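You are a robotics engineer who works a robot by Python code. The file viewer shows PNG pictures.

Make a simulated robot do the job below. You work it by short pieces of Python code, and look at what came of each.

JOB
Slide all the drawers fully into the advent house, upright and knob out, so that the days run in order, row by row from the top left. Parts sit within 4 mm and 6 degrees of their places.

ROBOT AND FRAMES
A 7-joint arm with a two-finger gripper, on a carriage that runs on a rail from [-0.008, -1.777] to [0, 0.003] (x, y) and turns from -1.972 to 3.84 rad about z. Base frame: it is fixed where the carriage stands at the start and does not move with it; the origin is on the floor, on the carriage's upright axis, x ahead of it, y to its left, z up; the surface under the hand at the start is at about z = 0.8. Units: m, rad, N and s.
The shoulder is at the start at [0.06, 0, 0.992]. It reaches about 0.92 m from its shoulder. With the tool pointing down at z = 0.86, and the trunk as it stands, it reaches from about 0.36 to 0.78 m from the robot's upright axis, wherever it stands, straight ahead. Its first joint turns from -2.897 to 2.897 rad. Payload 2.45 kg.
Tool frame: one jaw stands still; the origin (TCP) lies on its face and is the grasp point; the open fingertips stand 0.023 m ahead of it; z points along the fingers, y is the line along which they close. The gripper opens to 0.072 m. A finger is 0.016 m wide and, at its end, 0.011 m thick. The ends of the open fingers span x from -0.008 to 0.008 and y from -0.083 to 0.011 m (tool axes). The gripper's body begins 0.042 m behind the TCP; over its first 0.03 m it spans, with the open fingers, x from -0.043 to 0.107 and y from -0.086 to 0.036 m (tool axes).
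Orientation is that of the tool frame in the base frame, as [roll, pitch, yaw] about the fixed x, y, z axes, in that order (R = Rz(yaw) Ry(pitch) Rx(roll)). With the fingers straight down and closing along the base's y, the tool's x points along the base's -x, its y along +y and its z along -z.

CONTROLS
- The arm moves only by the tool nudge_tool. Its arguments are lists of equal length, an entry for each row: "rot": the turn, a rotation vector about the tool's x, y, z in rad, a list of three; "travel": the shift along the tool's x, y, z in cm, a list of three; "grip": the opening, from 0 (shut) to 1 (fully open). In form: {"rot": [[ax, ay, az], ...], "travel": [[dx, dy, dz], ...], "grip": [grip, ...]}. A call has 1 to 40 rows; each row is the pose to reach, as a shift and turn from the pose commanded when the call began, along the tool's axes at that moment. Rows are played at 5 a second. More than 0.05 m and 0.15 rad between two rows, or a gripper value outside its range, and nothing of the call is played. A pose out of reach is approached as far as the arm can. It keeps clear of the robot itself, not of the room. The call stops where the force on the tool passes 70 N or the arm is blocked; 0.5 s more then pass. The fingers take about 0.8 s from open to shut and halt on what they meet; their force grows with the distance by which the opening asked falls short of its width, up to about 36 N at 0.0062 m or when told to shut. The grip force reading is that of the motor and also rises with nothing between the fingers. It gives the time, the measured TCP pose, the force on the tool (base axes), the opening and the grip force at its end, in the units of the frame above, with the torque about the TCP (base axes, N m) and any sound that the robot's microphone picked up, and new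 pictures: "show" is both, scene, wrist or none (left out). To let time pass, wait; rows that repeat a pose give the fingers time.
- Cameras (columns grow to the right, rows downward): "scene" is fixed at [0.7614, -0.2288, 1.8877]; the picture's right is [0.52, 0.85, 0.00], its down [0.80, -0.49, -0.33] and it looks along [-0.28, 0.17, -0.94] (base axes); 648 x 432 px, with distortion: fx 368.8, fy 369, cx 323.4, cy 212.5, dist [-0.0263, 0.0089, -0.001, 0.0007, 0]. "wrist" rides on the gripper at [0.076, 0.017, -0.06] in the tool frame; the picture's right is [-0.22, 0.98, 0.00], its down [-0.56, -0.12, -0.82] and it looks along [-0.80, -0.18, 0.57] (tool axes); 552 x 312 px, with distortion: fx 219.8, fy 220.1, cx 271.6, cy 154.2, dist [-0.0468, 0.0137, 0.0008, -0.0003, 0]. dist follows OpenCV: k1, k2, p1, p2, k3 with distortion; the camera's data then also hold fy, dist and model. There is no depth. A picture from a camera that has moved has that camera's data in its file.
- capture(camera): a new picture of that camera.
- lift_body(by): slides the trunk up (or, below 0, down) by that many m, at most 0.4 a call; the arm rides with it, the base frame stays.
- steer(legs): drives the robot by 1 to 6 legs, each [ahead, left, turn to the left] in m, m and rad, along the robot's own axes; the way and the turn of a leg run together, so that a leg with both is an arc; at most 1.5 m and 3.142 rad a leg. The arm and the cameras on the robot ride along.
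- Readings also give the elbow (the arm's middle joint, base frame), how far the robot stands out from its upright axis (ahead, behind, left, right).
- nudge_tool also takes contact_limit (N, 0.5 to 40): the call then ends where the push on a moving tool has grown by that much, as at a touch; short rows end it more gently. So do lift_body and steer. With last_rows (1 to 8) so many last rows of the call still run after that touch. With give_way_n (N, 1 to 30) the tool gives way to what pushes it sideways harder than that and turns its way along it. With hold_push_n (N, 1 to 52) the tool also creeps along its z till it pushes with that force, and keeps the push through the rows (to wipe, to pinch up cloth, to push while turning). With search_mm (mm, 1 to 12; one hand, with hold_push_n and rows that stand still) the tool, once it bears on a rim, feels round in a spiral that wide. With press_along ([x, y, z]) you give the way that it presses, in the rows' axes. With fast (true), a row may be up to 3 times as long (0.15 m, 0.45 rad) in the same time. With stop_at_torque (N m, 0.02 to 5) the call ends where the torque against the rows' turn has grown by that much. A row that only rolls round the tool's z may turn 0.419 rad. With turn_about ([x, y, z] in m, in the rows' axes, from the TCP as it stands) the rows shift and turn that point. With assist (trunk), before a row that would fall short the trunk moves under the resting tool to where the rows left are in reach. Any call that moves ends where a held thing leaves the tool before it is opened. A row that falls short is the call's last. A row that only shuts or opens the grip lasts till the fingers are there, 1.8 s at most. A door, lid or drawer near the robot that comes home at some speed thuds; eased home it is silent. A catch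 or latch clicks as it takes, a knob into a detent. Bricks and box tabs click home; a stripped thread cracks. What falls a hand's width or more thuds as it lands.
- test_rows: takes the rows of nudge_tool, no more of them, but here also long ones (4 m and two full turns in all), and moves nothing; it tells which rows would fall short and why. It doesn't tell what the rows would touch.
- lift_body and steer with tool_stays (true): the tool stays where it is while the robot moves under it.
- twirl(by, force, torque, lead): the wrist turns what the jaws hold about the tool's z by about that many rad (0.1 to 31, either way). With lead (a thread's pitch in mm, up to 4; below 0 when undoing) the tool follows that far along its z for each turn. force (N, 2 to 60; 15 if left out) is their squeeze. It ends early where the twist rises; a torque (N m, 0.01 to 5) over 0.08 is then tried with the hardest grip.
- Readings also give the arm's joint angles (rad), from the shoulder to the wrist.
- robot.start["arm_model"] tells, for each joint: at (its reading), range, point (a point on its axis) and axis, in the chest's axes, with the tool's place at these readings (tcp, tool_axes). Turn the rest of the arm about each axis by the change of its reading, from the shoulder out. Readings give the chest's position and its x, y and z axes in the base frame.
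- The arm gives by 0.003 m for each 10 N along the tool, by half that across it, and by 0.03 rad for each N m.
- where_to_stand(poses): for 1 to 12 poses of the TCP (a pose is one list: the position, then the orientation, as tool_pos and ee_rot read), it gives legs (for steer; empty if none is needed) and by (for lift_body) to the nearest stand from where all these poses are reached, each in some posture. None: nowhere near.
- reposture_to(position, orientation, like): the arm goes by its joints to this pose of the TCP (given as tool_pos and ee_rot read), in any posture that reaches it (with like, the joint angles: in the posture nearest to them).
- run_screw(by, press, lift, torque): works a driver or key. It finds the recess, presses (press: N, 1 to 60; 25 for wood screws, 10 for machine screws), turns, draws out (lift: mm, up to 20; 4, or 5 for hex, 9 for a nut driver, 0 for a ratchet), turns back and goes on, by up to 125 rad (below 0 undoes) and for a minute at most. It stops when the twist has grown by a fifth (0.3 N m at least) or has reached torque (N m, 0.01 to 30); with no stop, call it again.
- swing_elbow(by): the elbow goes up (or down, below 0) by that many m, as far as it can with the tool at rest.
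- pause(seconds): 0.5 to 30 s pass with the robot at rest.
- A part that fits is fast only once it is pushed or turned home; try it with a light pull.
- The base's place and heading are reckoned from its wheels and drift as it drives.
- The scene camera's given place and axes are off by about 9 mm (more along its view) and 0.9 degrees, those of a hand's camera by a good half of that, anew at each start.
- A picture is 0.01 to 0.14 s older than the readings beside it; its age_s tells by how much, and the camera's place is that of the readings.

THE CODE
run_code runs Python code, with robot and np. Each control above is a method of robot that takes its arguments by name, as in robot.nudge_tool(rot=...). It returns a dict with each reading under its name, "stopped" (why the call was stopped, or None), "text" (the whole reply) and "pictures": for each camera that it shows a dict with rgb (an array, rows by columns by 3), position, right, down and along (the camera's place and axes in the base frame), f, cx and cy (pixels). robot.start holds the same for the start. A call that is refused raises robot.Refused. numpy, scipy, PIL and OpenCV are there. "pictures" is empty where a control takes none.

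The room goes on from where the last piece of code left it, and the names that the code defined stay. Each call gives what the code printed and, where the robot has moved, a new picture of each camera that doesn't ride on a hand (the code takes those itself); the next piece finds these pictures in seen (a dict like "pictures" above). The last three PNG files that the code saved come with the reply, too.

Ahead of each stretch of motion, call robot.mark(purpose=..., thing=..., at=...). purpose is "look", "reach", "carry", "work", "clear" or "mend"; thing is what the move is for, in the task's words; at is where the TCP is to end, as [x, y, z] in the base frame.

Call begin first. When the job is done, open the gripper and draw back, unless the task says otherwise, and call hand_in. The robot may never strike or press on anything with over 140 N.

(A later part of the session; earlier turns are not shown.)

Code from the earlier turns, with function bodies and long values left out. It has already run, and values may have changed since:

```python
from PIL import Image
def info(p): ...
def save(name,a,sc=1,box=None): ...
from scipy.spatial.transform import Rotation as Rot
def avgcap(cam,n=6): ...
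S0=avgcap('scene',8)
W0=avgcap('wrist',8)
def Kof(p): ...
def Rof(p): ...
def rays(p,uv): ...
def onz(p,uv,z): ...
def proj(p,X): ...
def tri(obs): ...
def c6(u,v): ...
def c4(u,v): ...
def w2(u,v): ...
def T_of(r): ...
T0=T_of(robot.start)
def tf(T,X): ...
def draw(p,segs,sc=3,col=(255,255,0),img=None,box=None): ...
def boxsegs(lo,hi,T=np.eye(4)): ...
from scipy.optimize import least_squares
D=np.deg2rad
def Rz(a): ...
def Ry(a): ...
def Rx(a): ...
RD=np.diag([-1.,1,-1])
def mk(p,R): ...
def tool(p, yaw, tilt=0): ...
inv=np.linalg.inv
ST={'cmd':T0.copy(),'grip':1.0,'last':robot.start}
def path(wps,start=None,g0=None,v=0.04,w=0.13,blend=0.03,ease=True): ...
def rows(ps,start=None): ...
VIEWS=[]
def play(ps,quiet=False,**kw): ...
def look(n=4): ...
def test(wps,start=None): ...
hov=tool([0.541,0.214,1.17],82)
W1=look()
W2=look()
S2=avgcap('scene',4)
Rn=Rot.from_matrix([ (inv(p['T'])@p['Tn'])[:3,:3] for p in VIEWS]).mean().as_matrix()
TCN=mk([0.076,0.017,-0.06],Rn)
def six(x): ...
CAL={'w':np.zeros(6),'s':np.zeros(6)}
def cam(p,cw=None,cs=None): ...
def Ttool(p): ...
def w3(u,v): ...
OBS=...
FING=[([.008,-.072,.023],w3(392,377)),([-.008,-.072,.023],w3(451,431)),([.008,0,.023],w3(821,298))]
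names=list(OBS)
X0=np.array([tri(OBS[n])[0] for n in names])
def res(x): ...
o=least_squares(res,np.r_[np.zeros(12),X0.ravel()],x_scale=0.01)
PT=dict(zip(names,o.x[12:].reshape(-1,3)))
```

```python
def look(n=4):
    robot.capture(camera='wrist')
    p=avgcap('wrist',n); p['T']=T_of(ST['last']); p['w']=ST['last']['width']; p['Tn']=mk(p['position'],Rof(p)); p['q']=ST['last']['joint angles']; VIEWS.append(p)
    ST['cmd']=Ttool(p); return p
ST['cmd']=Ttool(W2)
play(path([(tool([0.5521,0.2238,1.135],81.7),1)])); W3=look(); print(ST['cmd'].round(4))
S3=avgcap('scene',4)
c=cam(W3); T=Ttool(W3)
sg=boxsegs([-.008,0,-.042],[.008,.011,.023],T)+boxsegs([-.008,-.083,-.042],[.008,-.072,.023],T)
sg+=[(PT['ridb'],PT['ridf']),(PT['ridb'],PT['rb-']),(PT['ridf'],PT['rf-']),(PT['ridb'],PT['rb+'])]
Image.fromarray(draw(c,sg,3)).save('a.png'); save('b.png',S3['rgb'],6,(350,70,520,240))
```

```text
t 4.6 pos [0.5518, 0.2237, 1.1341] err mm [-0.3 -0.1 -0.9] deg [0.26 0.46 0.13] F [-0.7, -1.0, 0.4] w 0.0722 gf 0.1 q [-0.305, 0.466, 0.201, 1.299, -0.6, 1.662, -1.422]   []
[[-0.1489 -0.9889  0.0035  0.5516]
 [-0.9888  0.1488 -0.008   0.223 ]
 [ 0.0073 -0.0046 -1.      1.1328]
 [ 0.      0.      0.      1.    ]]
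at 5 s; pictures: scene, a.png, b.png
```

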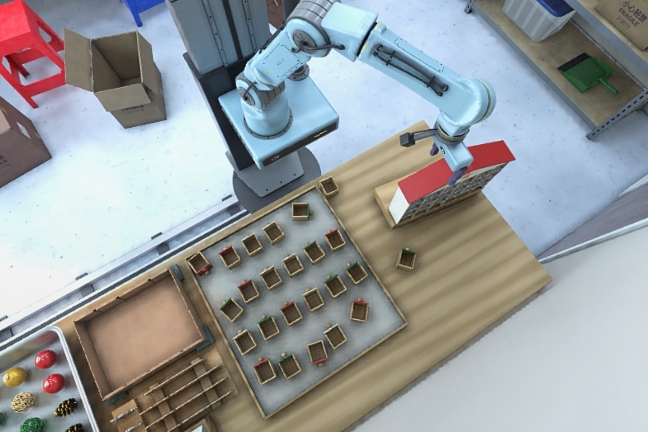

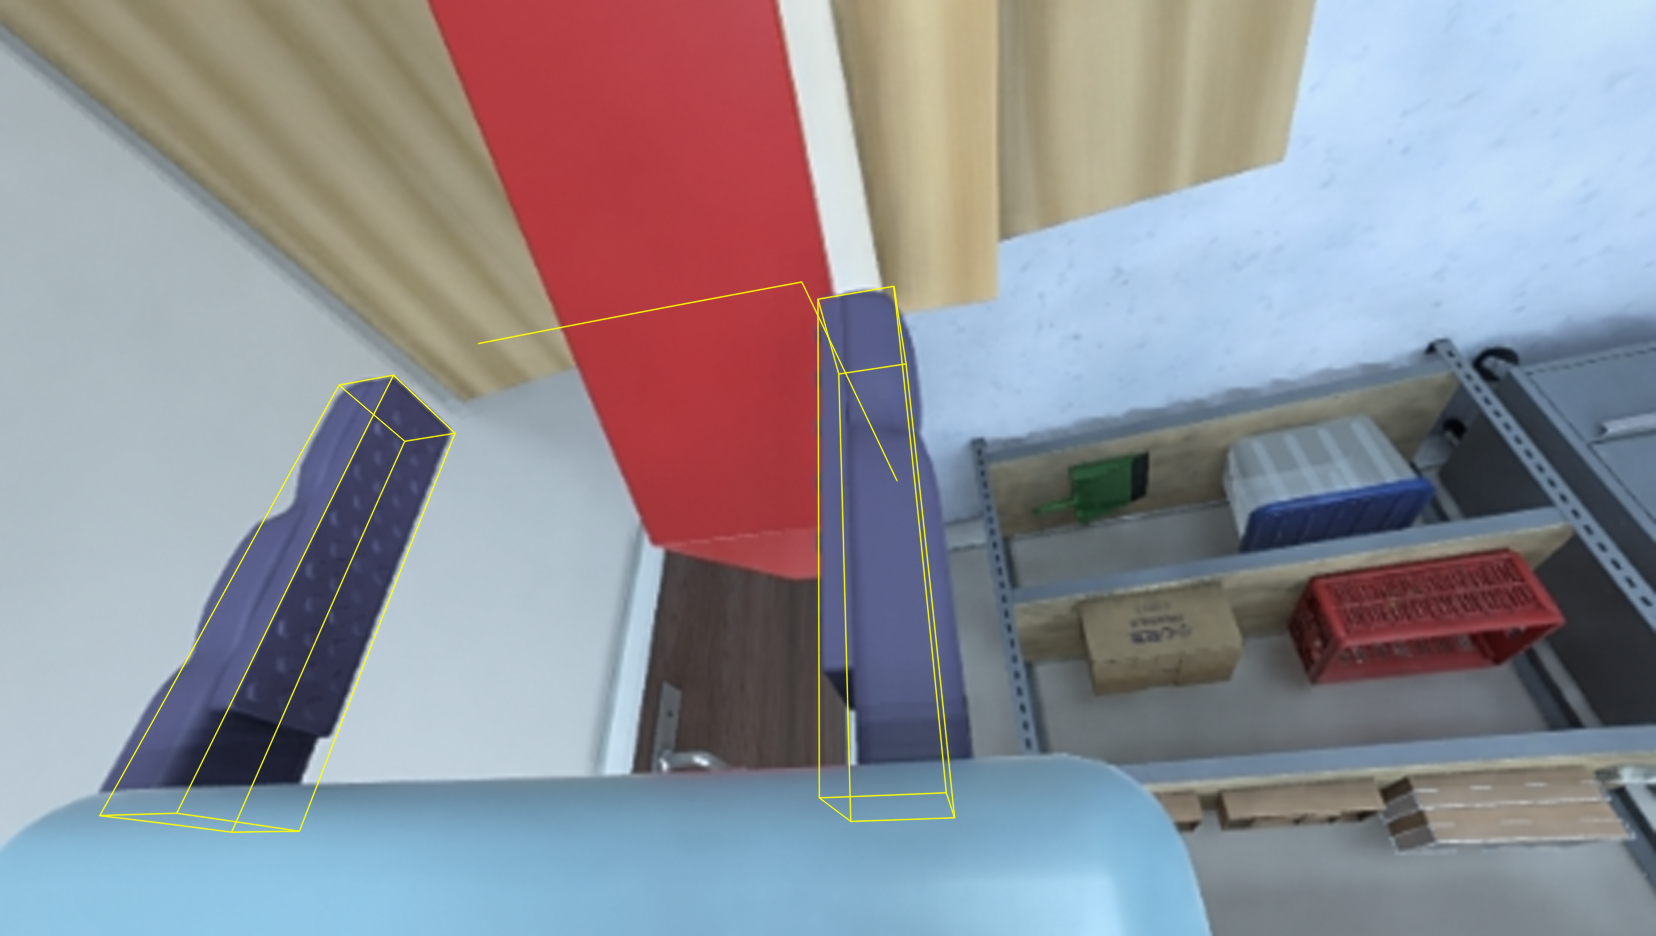

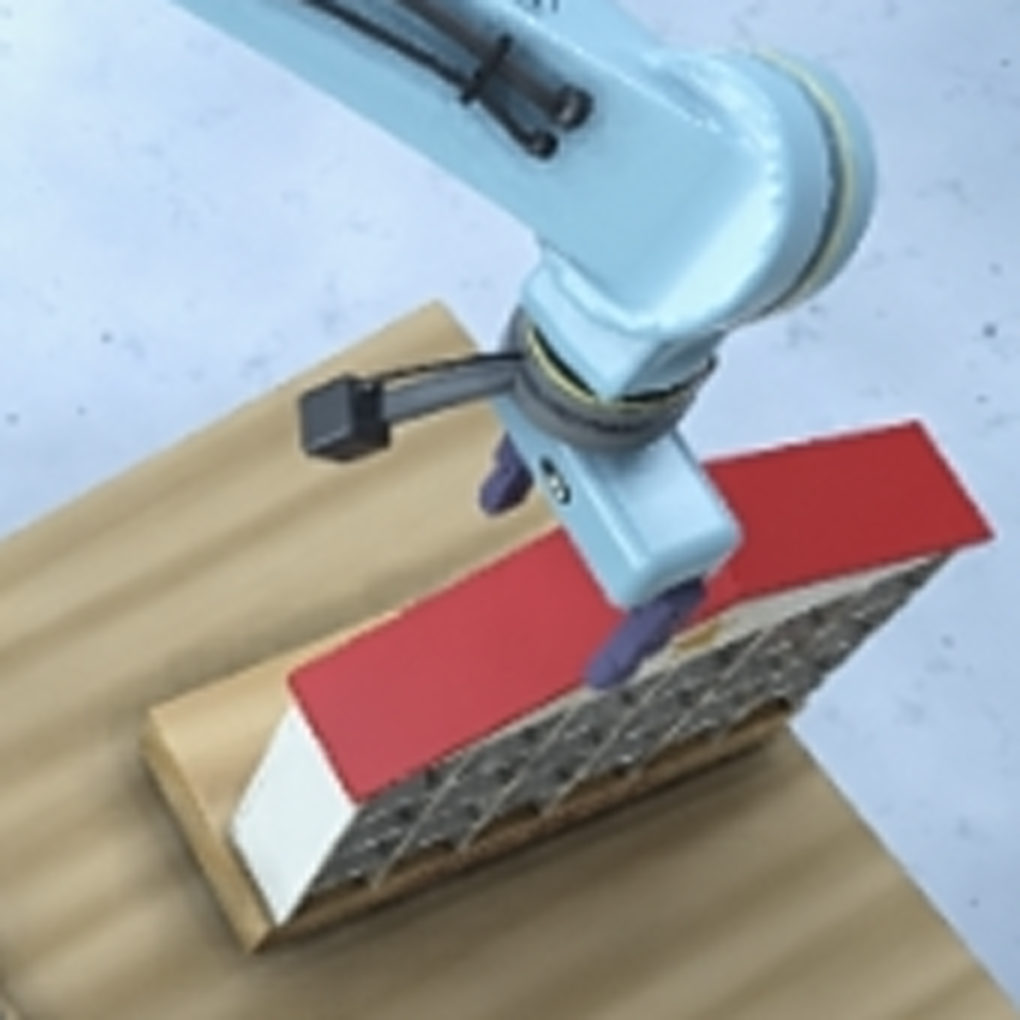

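```python
print(ST['last']['text'])
d=np.abs(S3['rgb'].astype(int)-S2['rgb'].astype(int)).sum(2); save('a.png',np.clip(d*2,0,255).astype(np.uint8),2)
def c6b(u,v): return (350+(u+.5)/6-.5,70+(v+.5)/6-.5)
cs=cam(S3)
for n,uv,z in [('rb-',c6b(287,677),1.025),('rf-',c6b(357,803),1.025),('rb+',c6b(919,419),1.025),('rf+',c6b(995,538),1.025),('bb-',c6b(143,712),.835),('bf-',c6b(258,945),.835)]:
    print(n,onz(cs,[uv],z).round(4),PT.get(n))
print('ridf',onz(cam(W3),[w3(653,545)],1.095),PT['ridf'])
print('bb+',onz(cam(W3),[w3(997,298)],.8334),PT['bb+'])
print('tab',onz(cam(W3),[w3(1282,160)],.8),onz(cam(W2),[w3(1328,95)],.8),tri([(cam(W3),w3(1282,160)),(cam(W2),w3(1328,95)),(cs,c6b(436,299))]))
S3b=avgcap('scene',4); print(np.abs(S3b['rgb'].astype(int)-S3['rgb'].astype(int)).max())
```

```text
time_s: 4.6
tool_pos: [0.5518, 0.2237, 1.1341]
ee_rot: [-3.137, -0.008, -1.718]
wrist_force: [-0.7, -1.0, 0.4]
moment: [0.04, 0.0, -0.02]
width: 0.0722
gripper_force: 0.1
joint angles: [-0.305, 0.466, 0.201, 1.299, -0.6, 1.662, -1.422]
elbow: [0.2631, 0.0711, 1.3402]
joints allow a turn about the tool's z of: [6.109, -1.745]
trunk travel left (down, up): [-0.475, 0.115]
robot x, y, heading: [-0.0016, 0.0014, -0.001]
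stands out: [0.638, 0.228, 0.286, 1.988]
chest position: [-0.0005, 0.0006, 0.9921]
chest axes: [[1.0, 0.0, -0.0001], [0.0, 1.0, 0.0], [0.0001, 0.0, 1.0]]
rb- [[0.5434 0.1433 1.025 ]] [0.53239862 0.06374101 1.02396417]
rf- [[0.6065 0.1346 1.025 ]] [0.59473558 0.05435646 1.02702016]
rb+ [[0.5897 0.4654 1.025 ]] [0.57923841 0.38426205 1.02617138]
rf+ [[0.6539 0.4542 1.025 ]] None
bb- [[0.4701 0.1502 0.835 ]] None
bf- [[0.6058 0.1276 0.835 ]] None
ridf [[0.62963097 0.29243777 1.095     ]] [0.61839484 0.21357182 1.09502766]
bb+ [[0.52004963 0.47384157 0.8334    ]] [0.50825517 0.3947647  0.83341239]
tab [[0.33646218 0.45477967 0.8       ]] [[0.33245524 0.45807477 0.8       ]] (array([0.33066639, 0.46278534, 0.79166953]), [array([0.8, 0.4]), array([-0.6, -0.6]), array([0.2, 0. ])])
4
at 5 s; pictures: a.png
```

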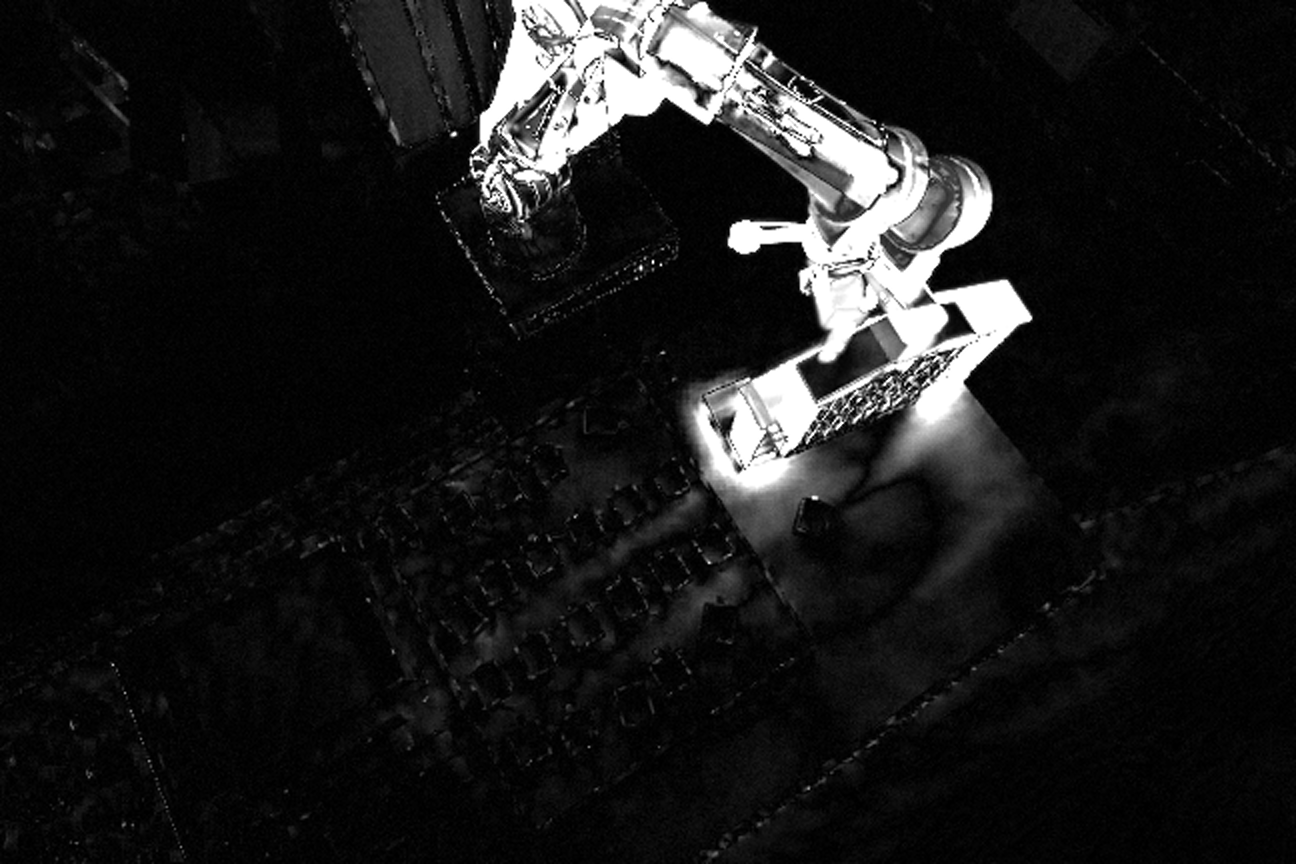

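```python
sh=np.array([0.0114,0.0793,0])
robot.mark(purpose='reach',thing='advent house (roof ridge), to turn its front into reach',at=[0.5635,0.303,1.075])
play(path([(tool([0.5635,0.3031,1.127],81.7),1)])); W4=look(); print(ST['cmd'].round(4))
S4=avgcap('scene',4)
c=cam(W4); T=Ttool(W4)
sg=boxsegs([-.008,0,-.042],[.008,.011,.023],T)+boxsegs([-.008,-.083,-.042],[.008,-.072,.023],T)
sg+=[(PT[a]+sh,PT[b]+sh) for a,b in [('ridb','ridf'),('ridb','rb-'),('ridf','rf-'),('ridb','rb+')]]
Image.fromarray(draw(c,sg,3)).save('a.png')
```

```text
t 6.0 pos [0.5632, 0.3034, 1.1279] err mm [-0.3  0.3  0.9] deg [ 0.03 -0.23 -0.15] F [-0.1, 0.0, 0.3] w 0.0722 gf 0.1 q [-0.435, 0.607, 0.208, 1.073, -0.665, 1.772, -1.361]   []
[[-1.4210e-01 -9.8990e-01  1.4000e-03  5.6280e-01]
 [-9.8990e-01  1.4210e-01  2.4000e-03  3.0390e-01]
 [-2.6000e-03 -1.0000e-03 -1.0000e+00  1.1274e+00]
 [ 0.0000e+00  0.0000e+00  0.0000e+00  1.0000e+00]]
at 6 s; pictures: scene, a.png
```

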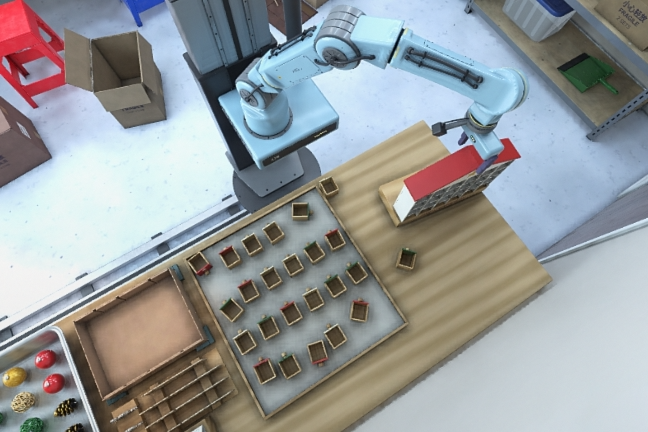

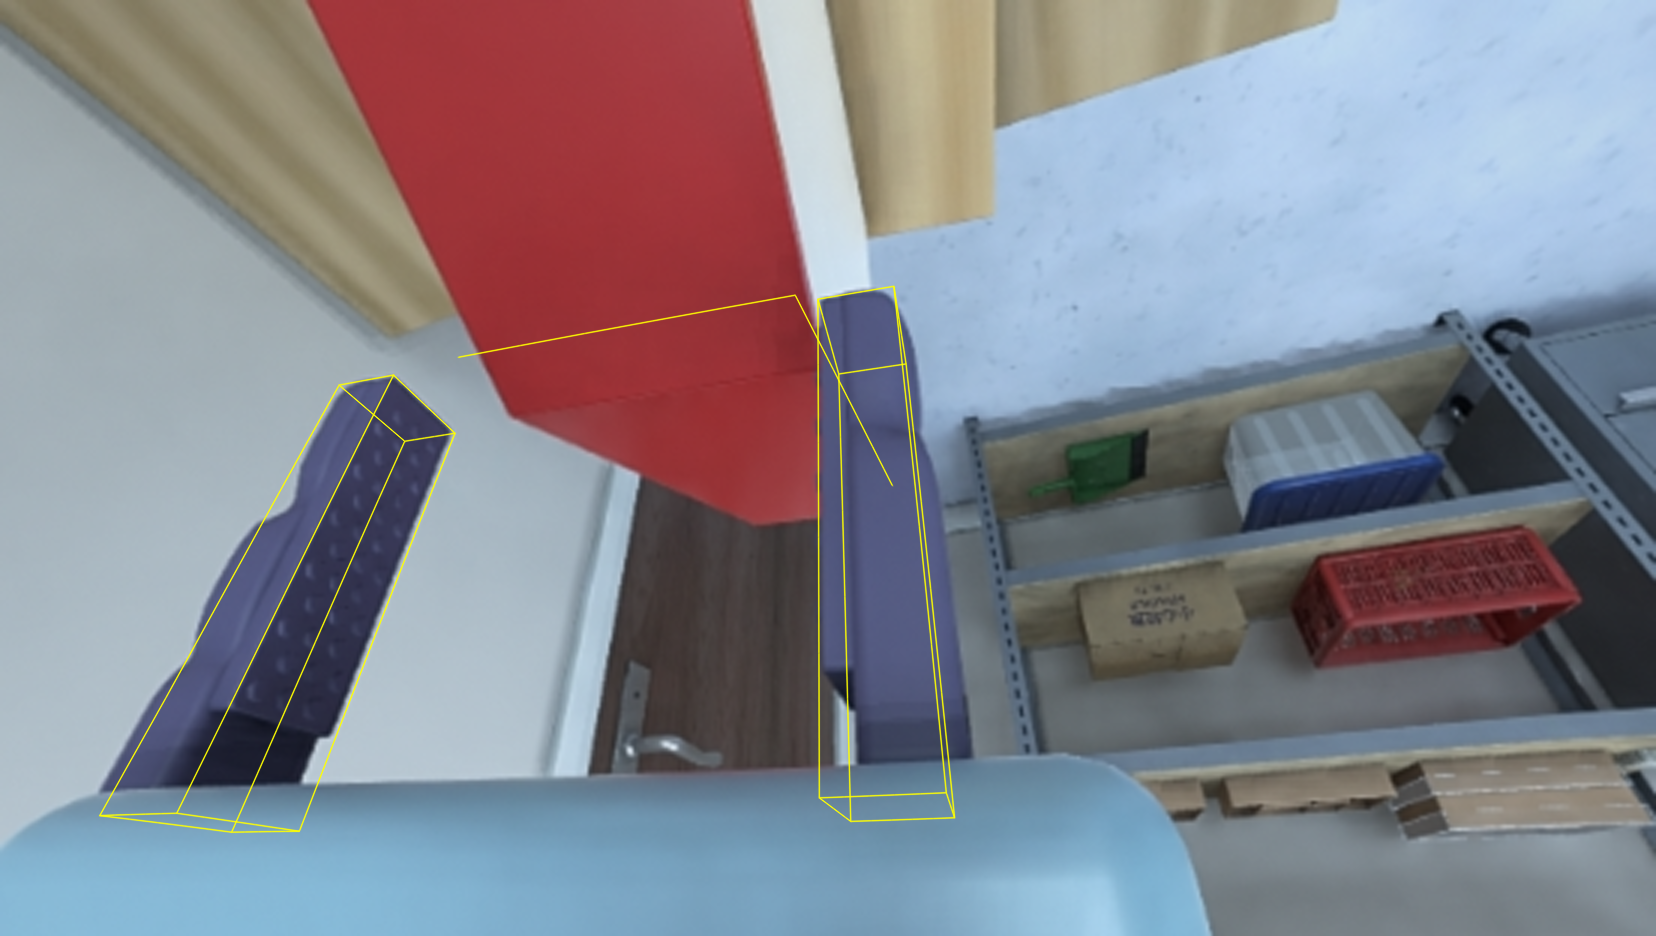

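```python
r=robot.pause(seconds=1.0); ST['last']=r; print(r['text'])
W5=look(); S5=avgcap('scene',4)
print(np.abs(W5['rgb'].astype(int)-W4['rgb'].astype(int)).max(),np.abs(S5['rgb'].astype(int)-S4['rgb'].astype(int)).max())
print('ridf',onz(cam(W4),[w3(511,417)],1.095),PT['ridf'])
print('bb+',onz(cam(W4),[w3(993,215)],.8334),PT['bb+'])
print('rf+',onz(cam(W4),[w3(758,525)],1.025))
save('a.png',W5['rgb'],3); save('b.png',S5['rgb'],6,(360,70,530,240))
```

```text
time_s: 7.0
tool_pos: [0.5632, 0.3031, 1.1276]
ee_rot: [-3.141, 0.004, -1.713]
wrist_force: [0.6, -0.1, -0.7]
mean force: [0.02, -0.16, 0.0]
moment: [0.02, -0.02, 0.0]
width: 0.0722
gripper_force: 0.3
joint angles: [-0.435, 0.606, 0.208, 1.075, -0.663, 1.77, -1.361]
elbow: [0.2962, 0.1172, 1.3012]
trunk travel left (down, up): [-0.475, 0.115]
robot x, y, heading: [-0.0016, 0.0014, -0.001]
stands out: [0.649, 0.228, 0.363, 1.988]
chest position: [-0.0006, 0.0006, 0.9921]
chest axes: [[1.0, 0.0, 0.0], [0.0, 1.0, 0.0], [0.0, 0.0, 1.0]]
79 62
ridf [[0.63270352 0.31009432 1.095     ]] [0.61839484 0.21357182 1.09502766]
bb+ [[0.52198689 0.48995419 0.8334    ]] [0.50825517 0.3947647  0.83341239]
rf+ [[0.65798607 0.47586696 1.025     ]]
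at 7 s; pictures: scene, a.png, b.png
```

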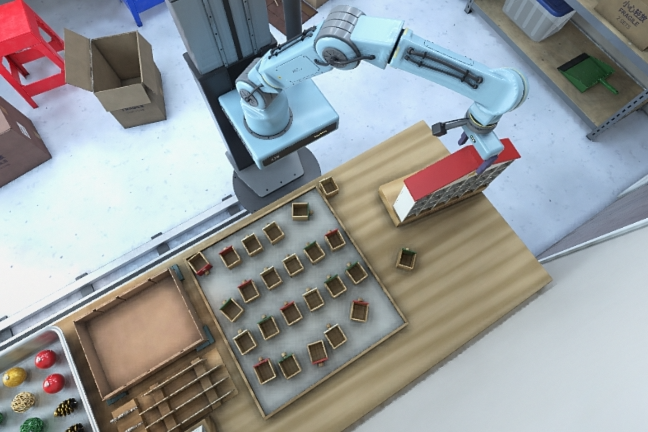

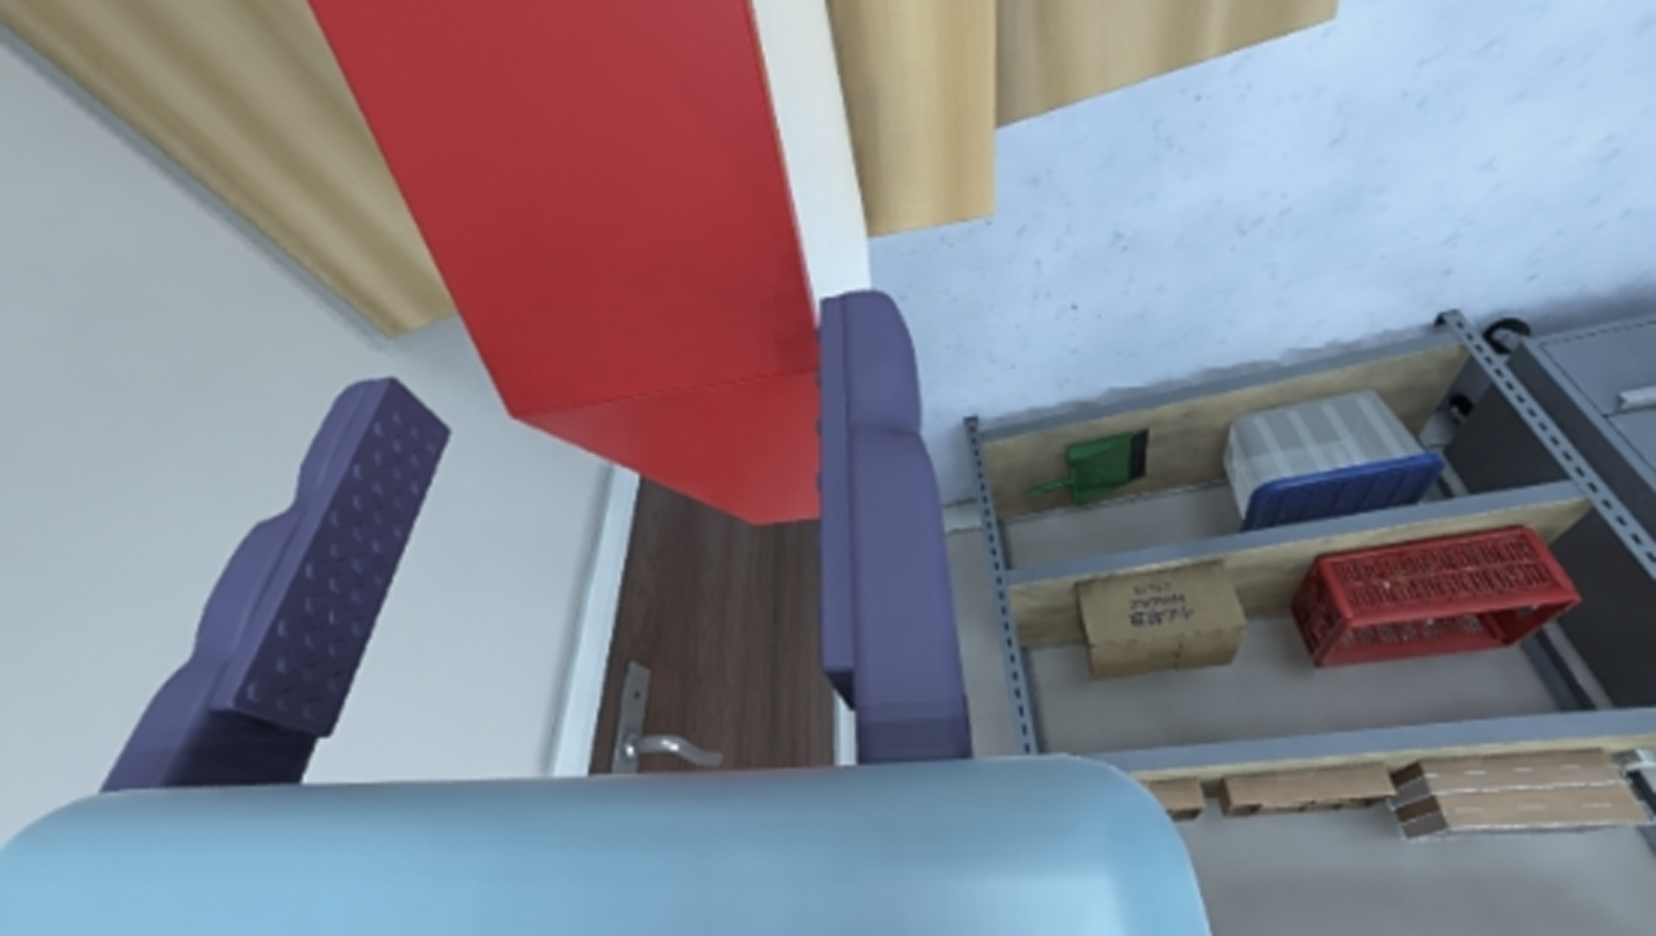

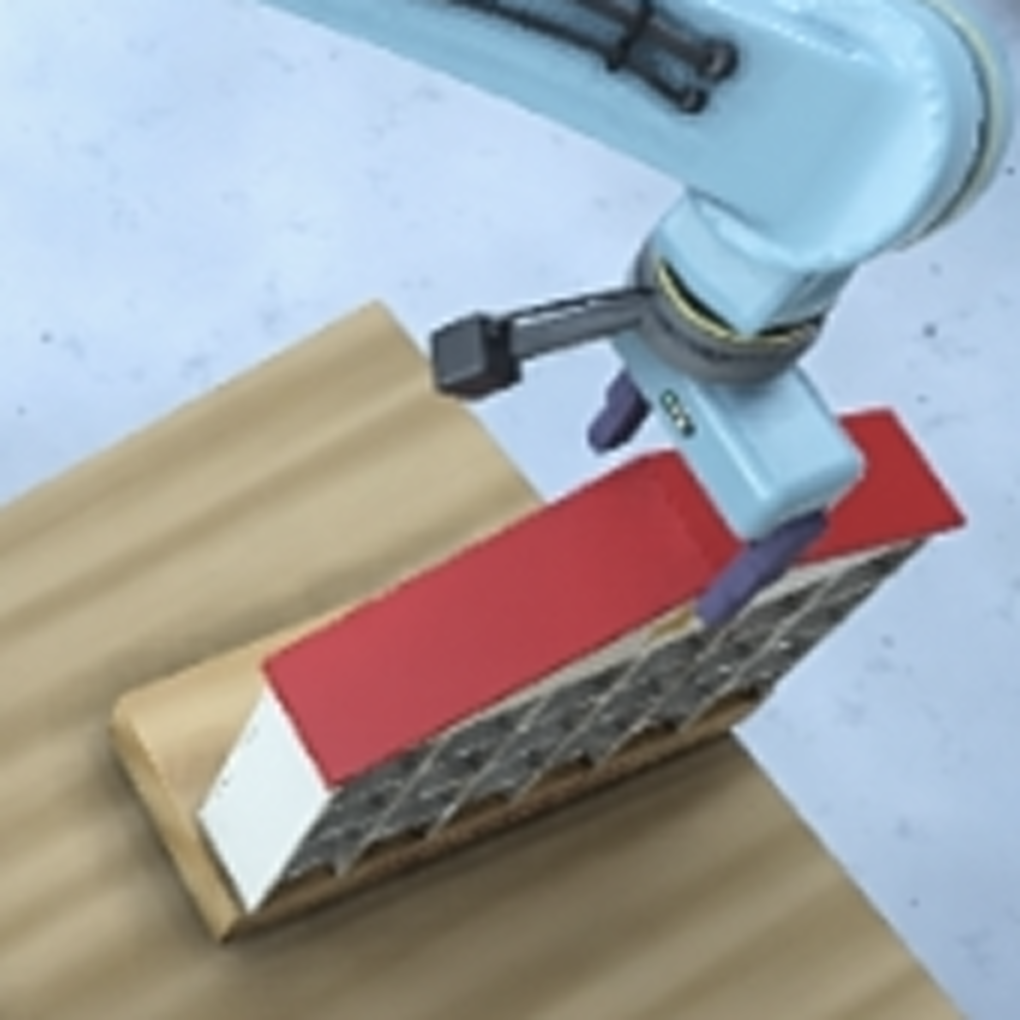

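```python
sh=np.array([0.0143,0.0962,0]); n0=np.array([np.cos(D(-8.3)),np.sin(D(-8.3)),0])
rb=PT['ridb']+sh
def at(p,z): return np.array([p[0],p[1],z])
robot.mark(purpose='reach',thing='advent house (roof ridge), to turn its front into reach',at=at(rb,1.075).round(4).tolist())
play(path([(tool(at(rb-0.0045*n0,1.122),81.7),1),(tool(at(rb-0.0045*n0,1.10),81.7),1),(tool(at(rb-0.002*n0,1.078),81.7),1)],v=0.012,blend=0.006),contact_limit=5)
W6=look(); print(ST['cmd'].round(4))
c=cam(W6); T=Ttool(W6)
sg=boxsegs([-.008,0,-.042],[.008,.011,.023],T)+boxsegs([-.008,-.083,-.042],[.008,-.072,.023],T)
sg+=[(PT[a]+sh,PT[b]+sh) for a,b in [('ridb','ridf'),('ridb','rb-'),('ridf','rf-'),('ridb','rb+')]]
Image.fromarray(draw(c,sg,3)).save('a.png')
```

```text
t 9.9 pos [0.5683, 0.3198, 1.0785] err mm [-0.6  0.3  0.5] deg [-0.21 -0.23  0.31] F [-0.4, -0.5, -0.2] w 0.0722 gf 0.0 q [-0.447, 0.654, 0.216, 1.141, -0.614, 1.621, -1.26]   []
[[-1.5080e-01 -9.8860e-01  2.0000e-04  5.6840e-01]
 [-9.8860e-01  1.5080e-01  3.3000e-03  3.1770e-01]
 [-3.3000e-03  3.0000e-04 -1.0000e+00  1.0792e+00]
 [ 0.0000e+00  0.0000e+00  0.0000e+00  1.0000e+00]]
at 10 s; pictures: scene, a.png
```

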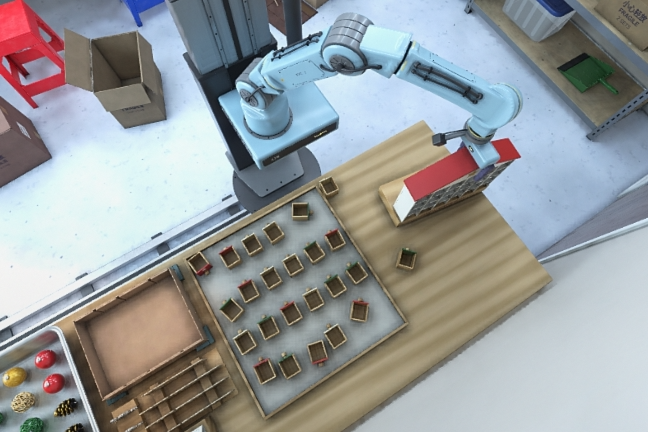

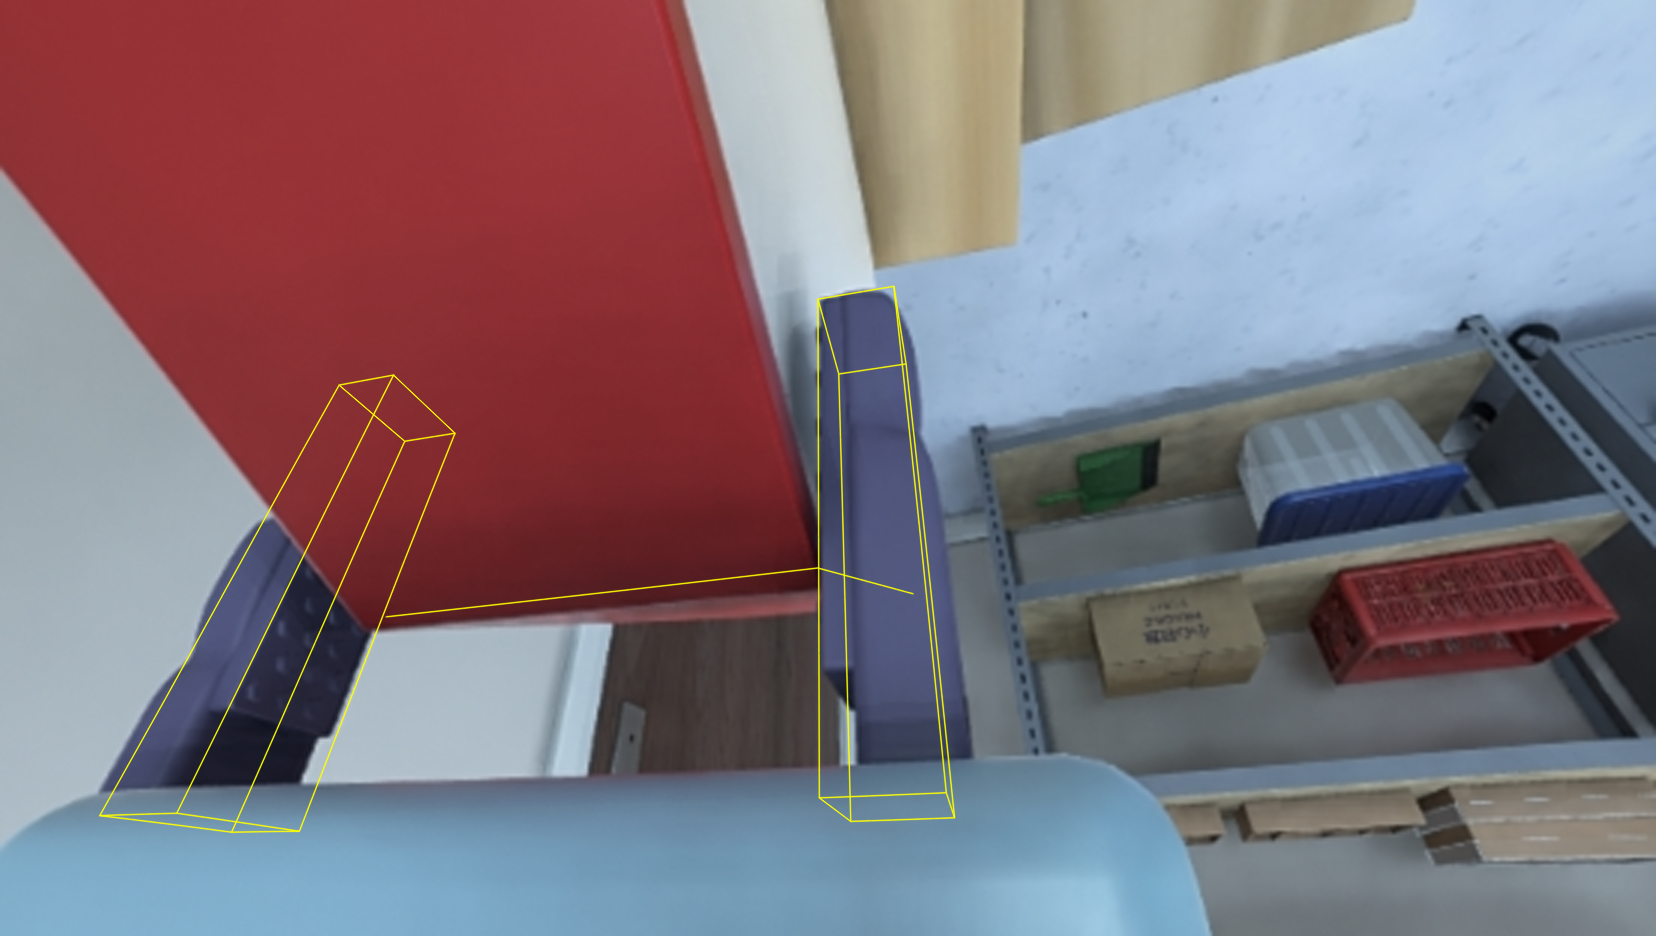

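```python
robot.mark(purpose='carry',thing='advent house, turned so that its front is in reach',at=[0.57,0.345,1.078])
T=ST['cmd'].copy(); T1=T.copy(); T1[:3,3]+=0.001*n0
play([(T1,0.92),(T1,0.86),(T1,0.7)])
G0=ST['cmd'].copy()
ps=[]
for dz in (0.003,0.006,0.009,0.012):
    T2=G0.copy(); T2[2,3]+=dz; ps.append((T2,0.7))
r=play(ps,contact_limit=30); print(r['text'])
W7=look(); save('a.png',W7['rgb'],3)
```

```text
t 10.9 pos [0.5687, 0.3198, 1.0786] err mm [-0.7  2.3 -0.6] deg [-0.19 -0.04 -0.07] F [-2.8, 0.7, 0.2] w 0.063 gf 35.2 q [-0.445, 0.656, 0.216, 1.14, -0.614, 1.623, -1.26]   []
t 12.2 pos [0.57, 0.3206, 1.0835] err mm [ 0.6  3.1 -7.7] deg [-0.53 -0.1  -0.01] F [0.5, 0.2, -18.3] w 0.063 gf 35.9 q [-0.449, 0.66, 0.216, 1.114, -0.623, 1.653, -1.276]   []
time_s: 12.2
tool_pos: [0.57, 0.3206, 1.0835]
ee_rot: [3.132, 0.005, -1.722]
wrist_force: [0.5, 0.2, -18.3]
moment: [0.15, 0.14, 0.02]
width: 0.063
gripper_force: 35.9
joint angles: [-0.449, 0.66, 0.216, 1.114, -0.623, 1.653, -1.276]
elbow: [0.3075, 0.1276, 1.2897]
joints allow a turn about the tool's z of: [5.76, -1.92]
trunk travel left (down, up): [-0.475, 0.115]
robot x, y, heading: [-0.0016, 0.0014, -0.001]
stands out: [0.651, 0.228, 0.38, 1.988]
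chest position: [0.0012, 0.0001, 0.992]
chest axes: [[1.0, 0.0, -0.0009], [0.0, 1.0, -0.0006], [0.0009, 0.0006, 1.0]]
at 12 s; pictures: scene, a.png
```

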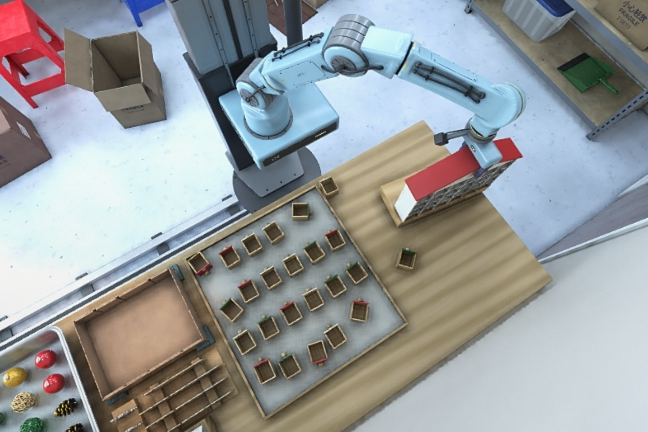

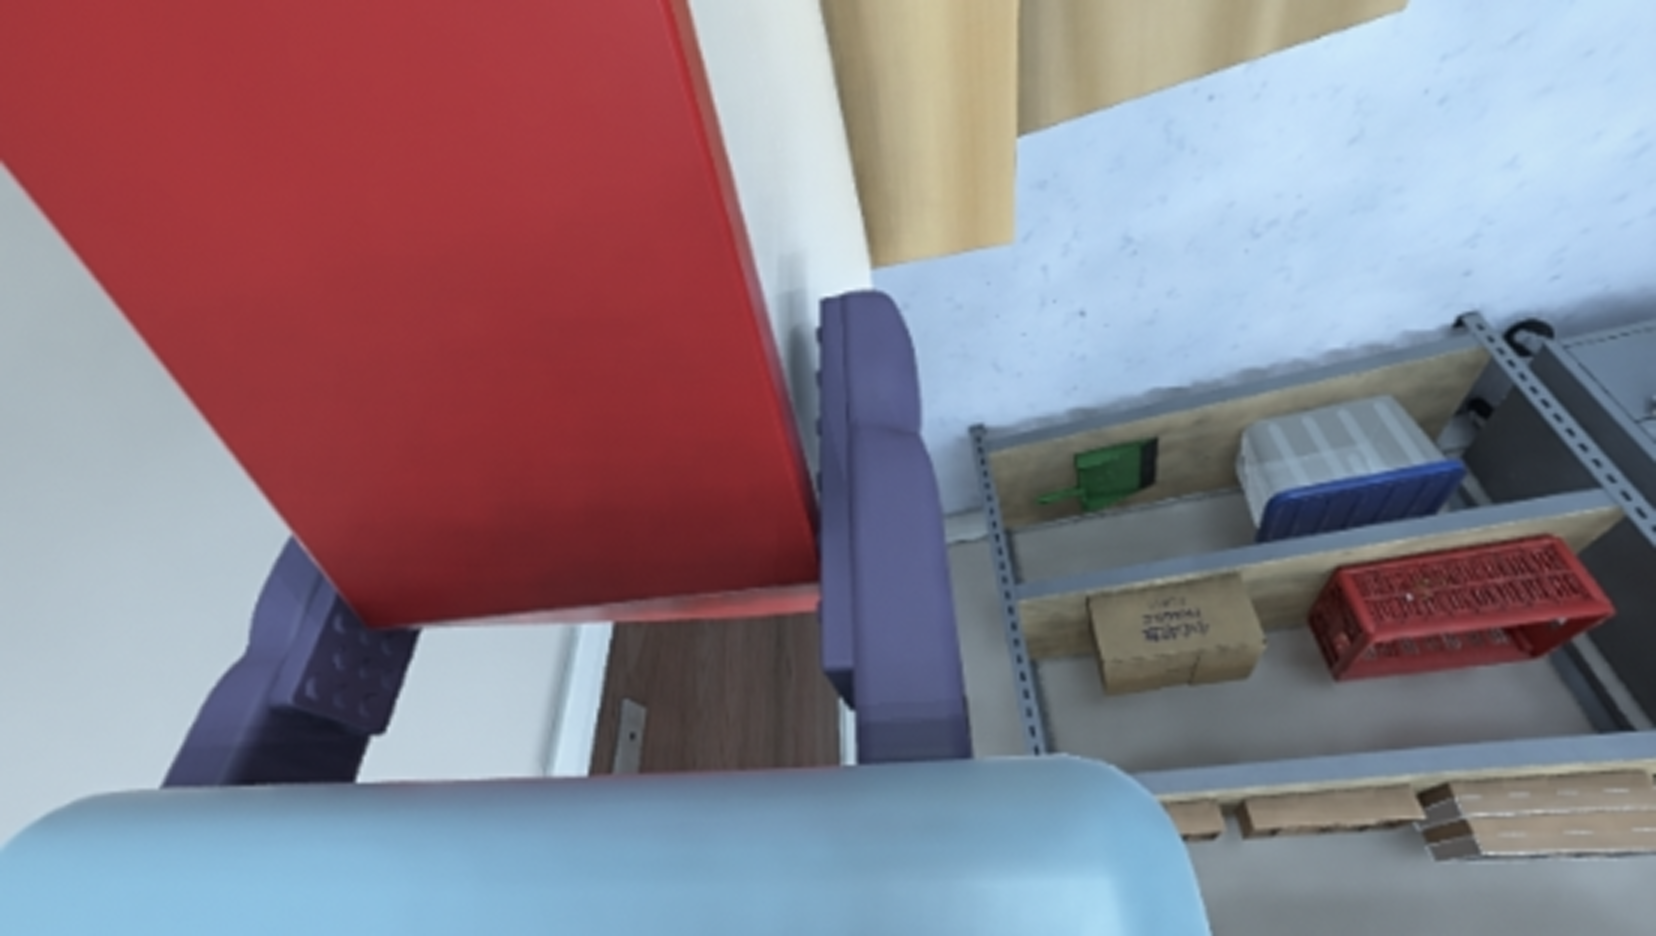

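```python
robot.mark(purpose='carry',thing='advent house, turned so that its front faces the tray',at=[0.53,0.36,1.079])
ST['cmd']=G0.copy(); ST['cmd'][2,3]+=0.012   # the pose that is commanded now
up=ST['cmd'].copy(); up[2,3]+=0.010
dR=Rz(D(-81.7)); Tg=mk([0.53,0.358,up[2,3]],dR@G0[:3,:3])
mid=mk([0.555,0.325,up[2,3]],Rz(D(-35))@G0[:3,:3])
r=play(path([(up,0.7),(mid,0.7),(Tg,0.7)],v=0.012,w=0.075,blend=0.012)); print(r['moment'])
ps=[]
for dz in (0.005,0.009,0.012,0.015,0.018,0.020,0.022):
    T2=Tg.copy(); T2[2,3]-=dz; ps.append((T2,0.7))
r=play(ps); print(r['moment'])
W8=look(); save('a.png',W8['rgb'],3)
```

```text
t 17.7 pos [0.5299, 0.358, 1.1001] err mm [-0.1  0.  -1.1] deg [-0.02  0.24 -0.34] F [0.2, -0.5, -16.7] w 0.063 gf 35.4 q [-0.691, 0.614, -0.075, 1.133, -0.463, 1.674, 0.115]   []
[0.08, 0.05, 0.0]
t 19.3 pos [0.5303, 0.3594, 1.0816] err mm [0.3 1.4 2.4] deg [-0.3   0.13 -0.52] F [-1.5, -0.3, -15.3] w 0.063 gf 35.8 q [-0.689, 0.621, -0.07, 1.183, -0.428, 1.593, 0.147]   []
[0.37, 0.04, 0.03]
at 19 s; pictures: scene, a.png
```

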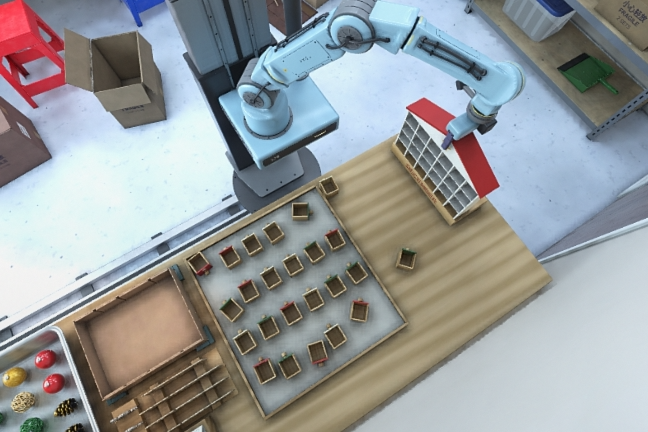

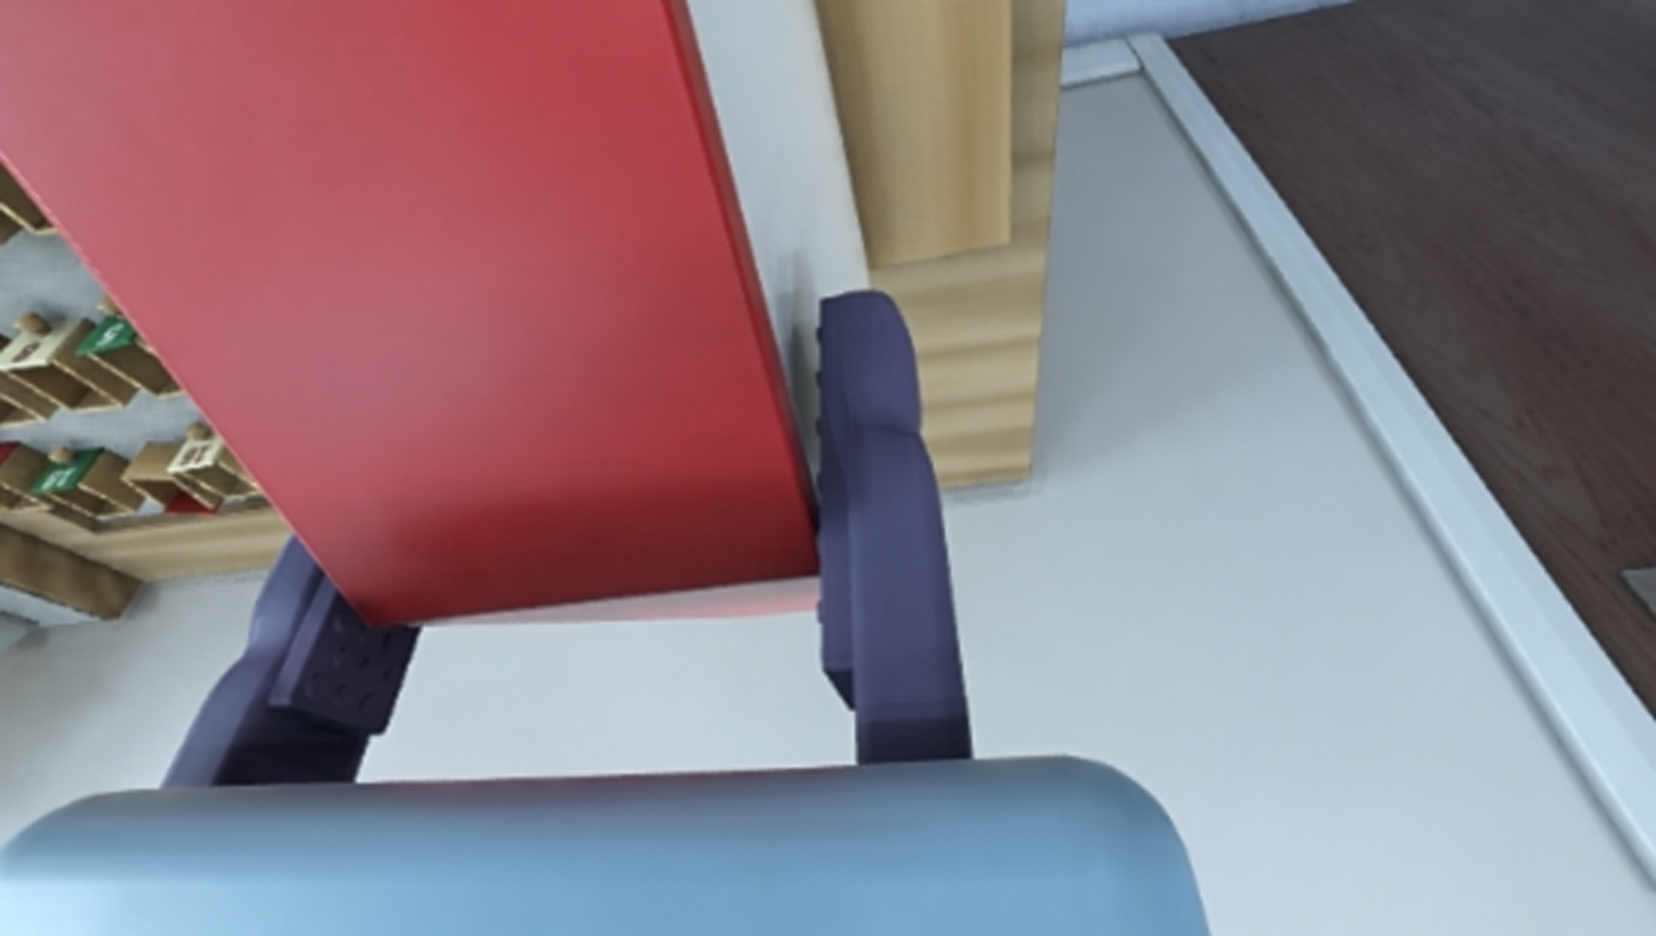

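```python
B=ST['cmd'].copy(); ps=[]
for dz in (0.002,0.004,0.0055,0.007):
    T2=B.copy(); T2[2,3]-=dz; ps.append((T2,0.7))
r=play(ps); print(r['moment'])
S6=avgcap('scene',6); save('b.png',S6['rgb'],7,(375,85,515,235))
```

```text
t 20.4 pos [0.5307, 0.3568, 1.0802] err mm [-0.3 -2.1  6.3] deg [-0.28 -0.1  -0.01] F [0.6, -4.7, 0.0] w 0.063 gf 35.3 q [-0.686, 0.616, -0.068, 1.194, -0.419, 1.578, 0.15]   []
[0.41, 0.09, 0.1]
at 20 s; pictures: scene, b.png
```

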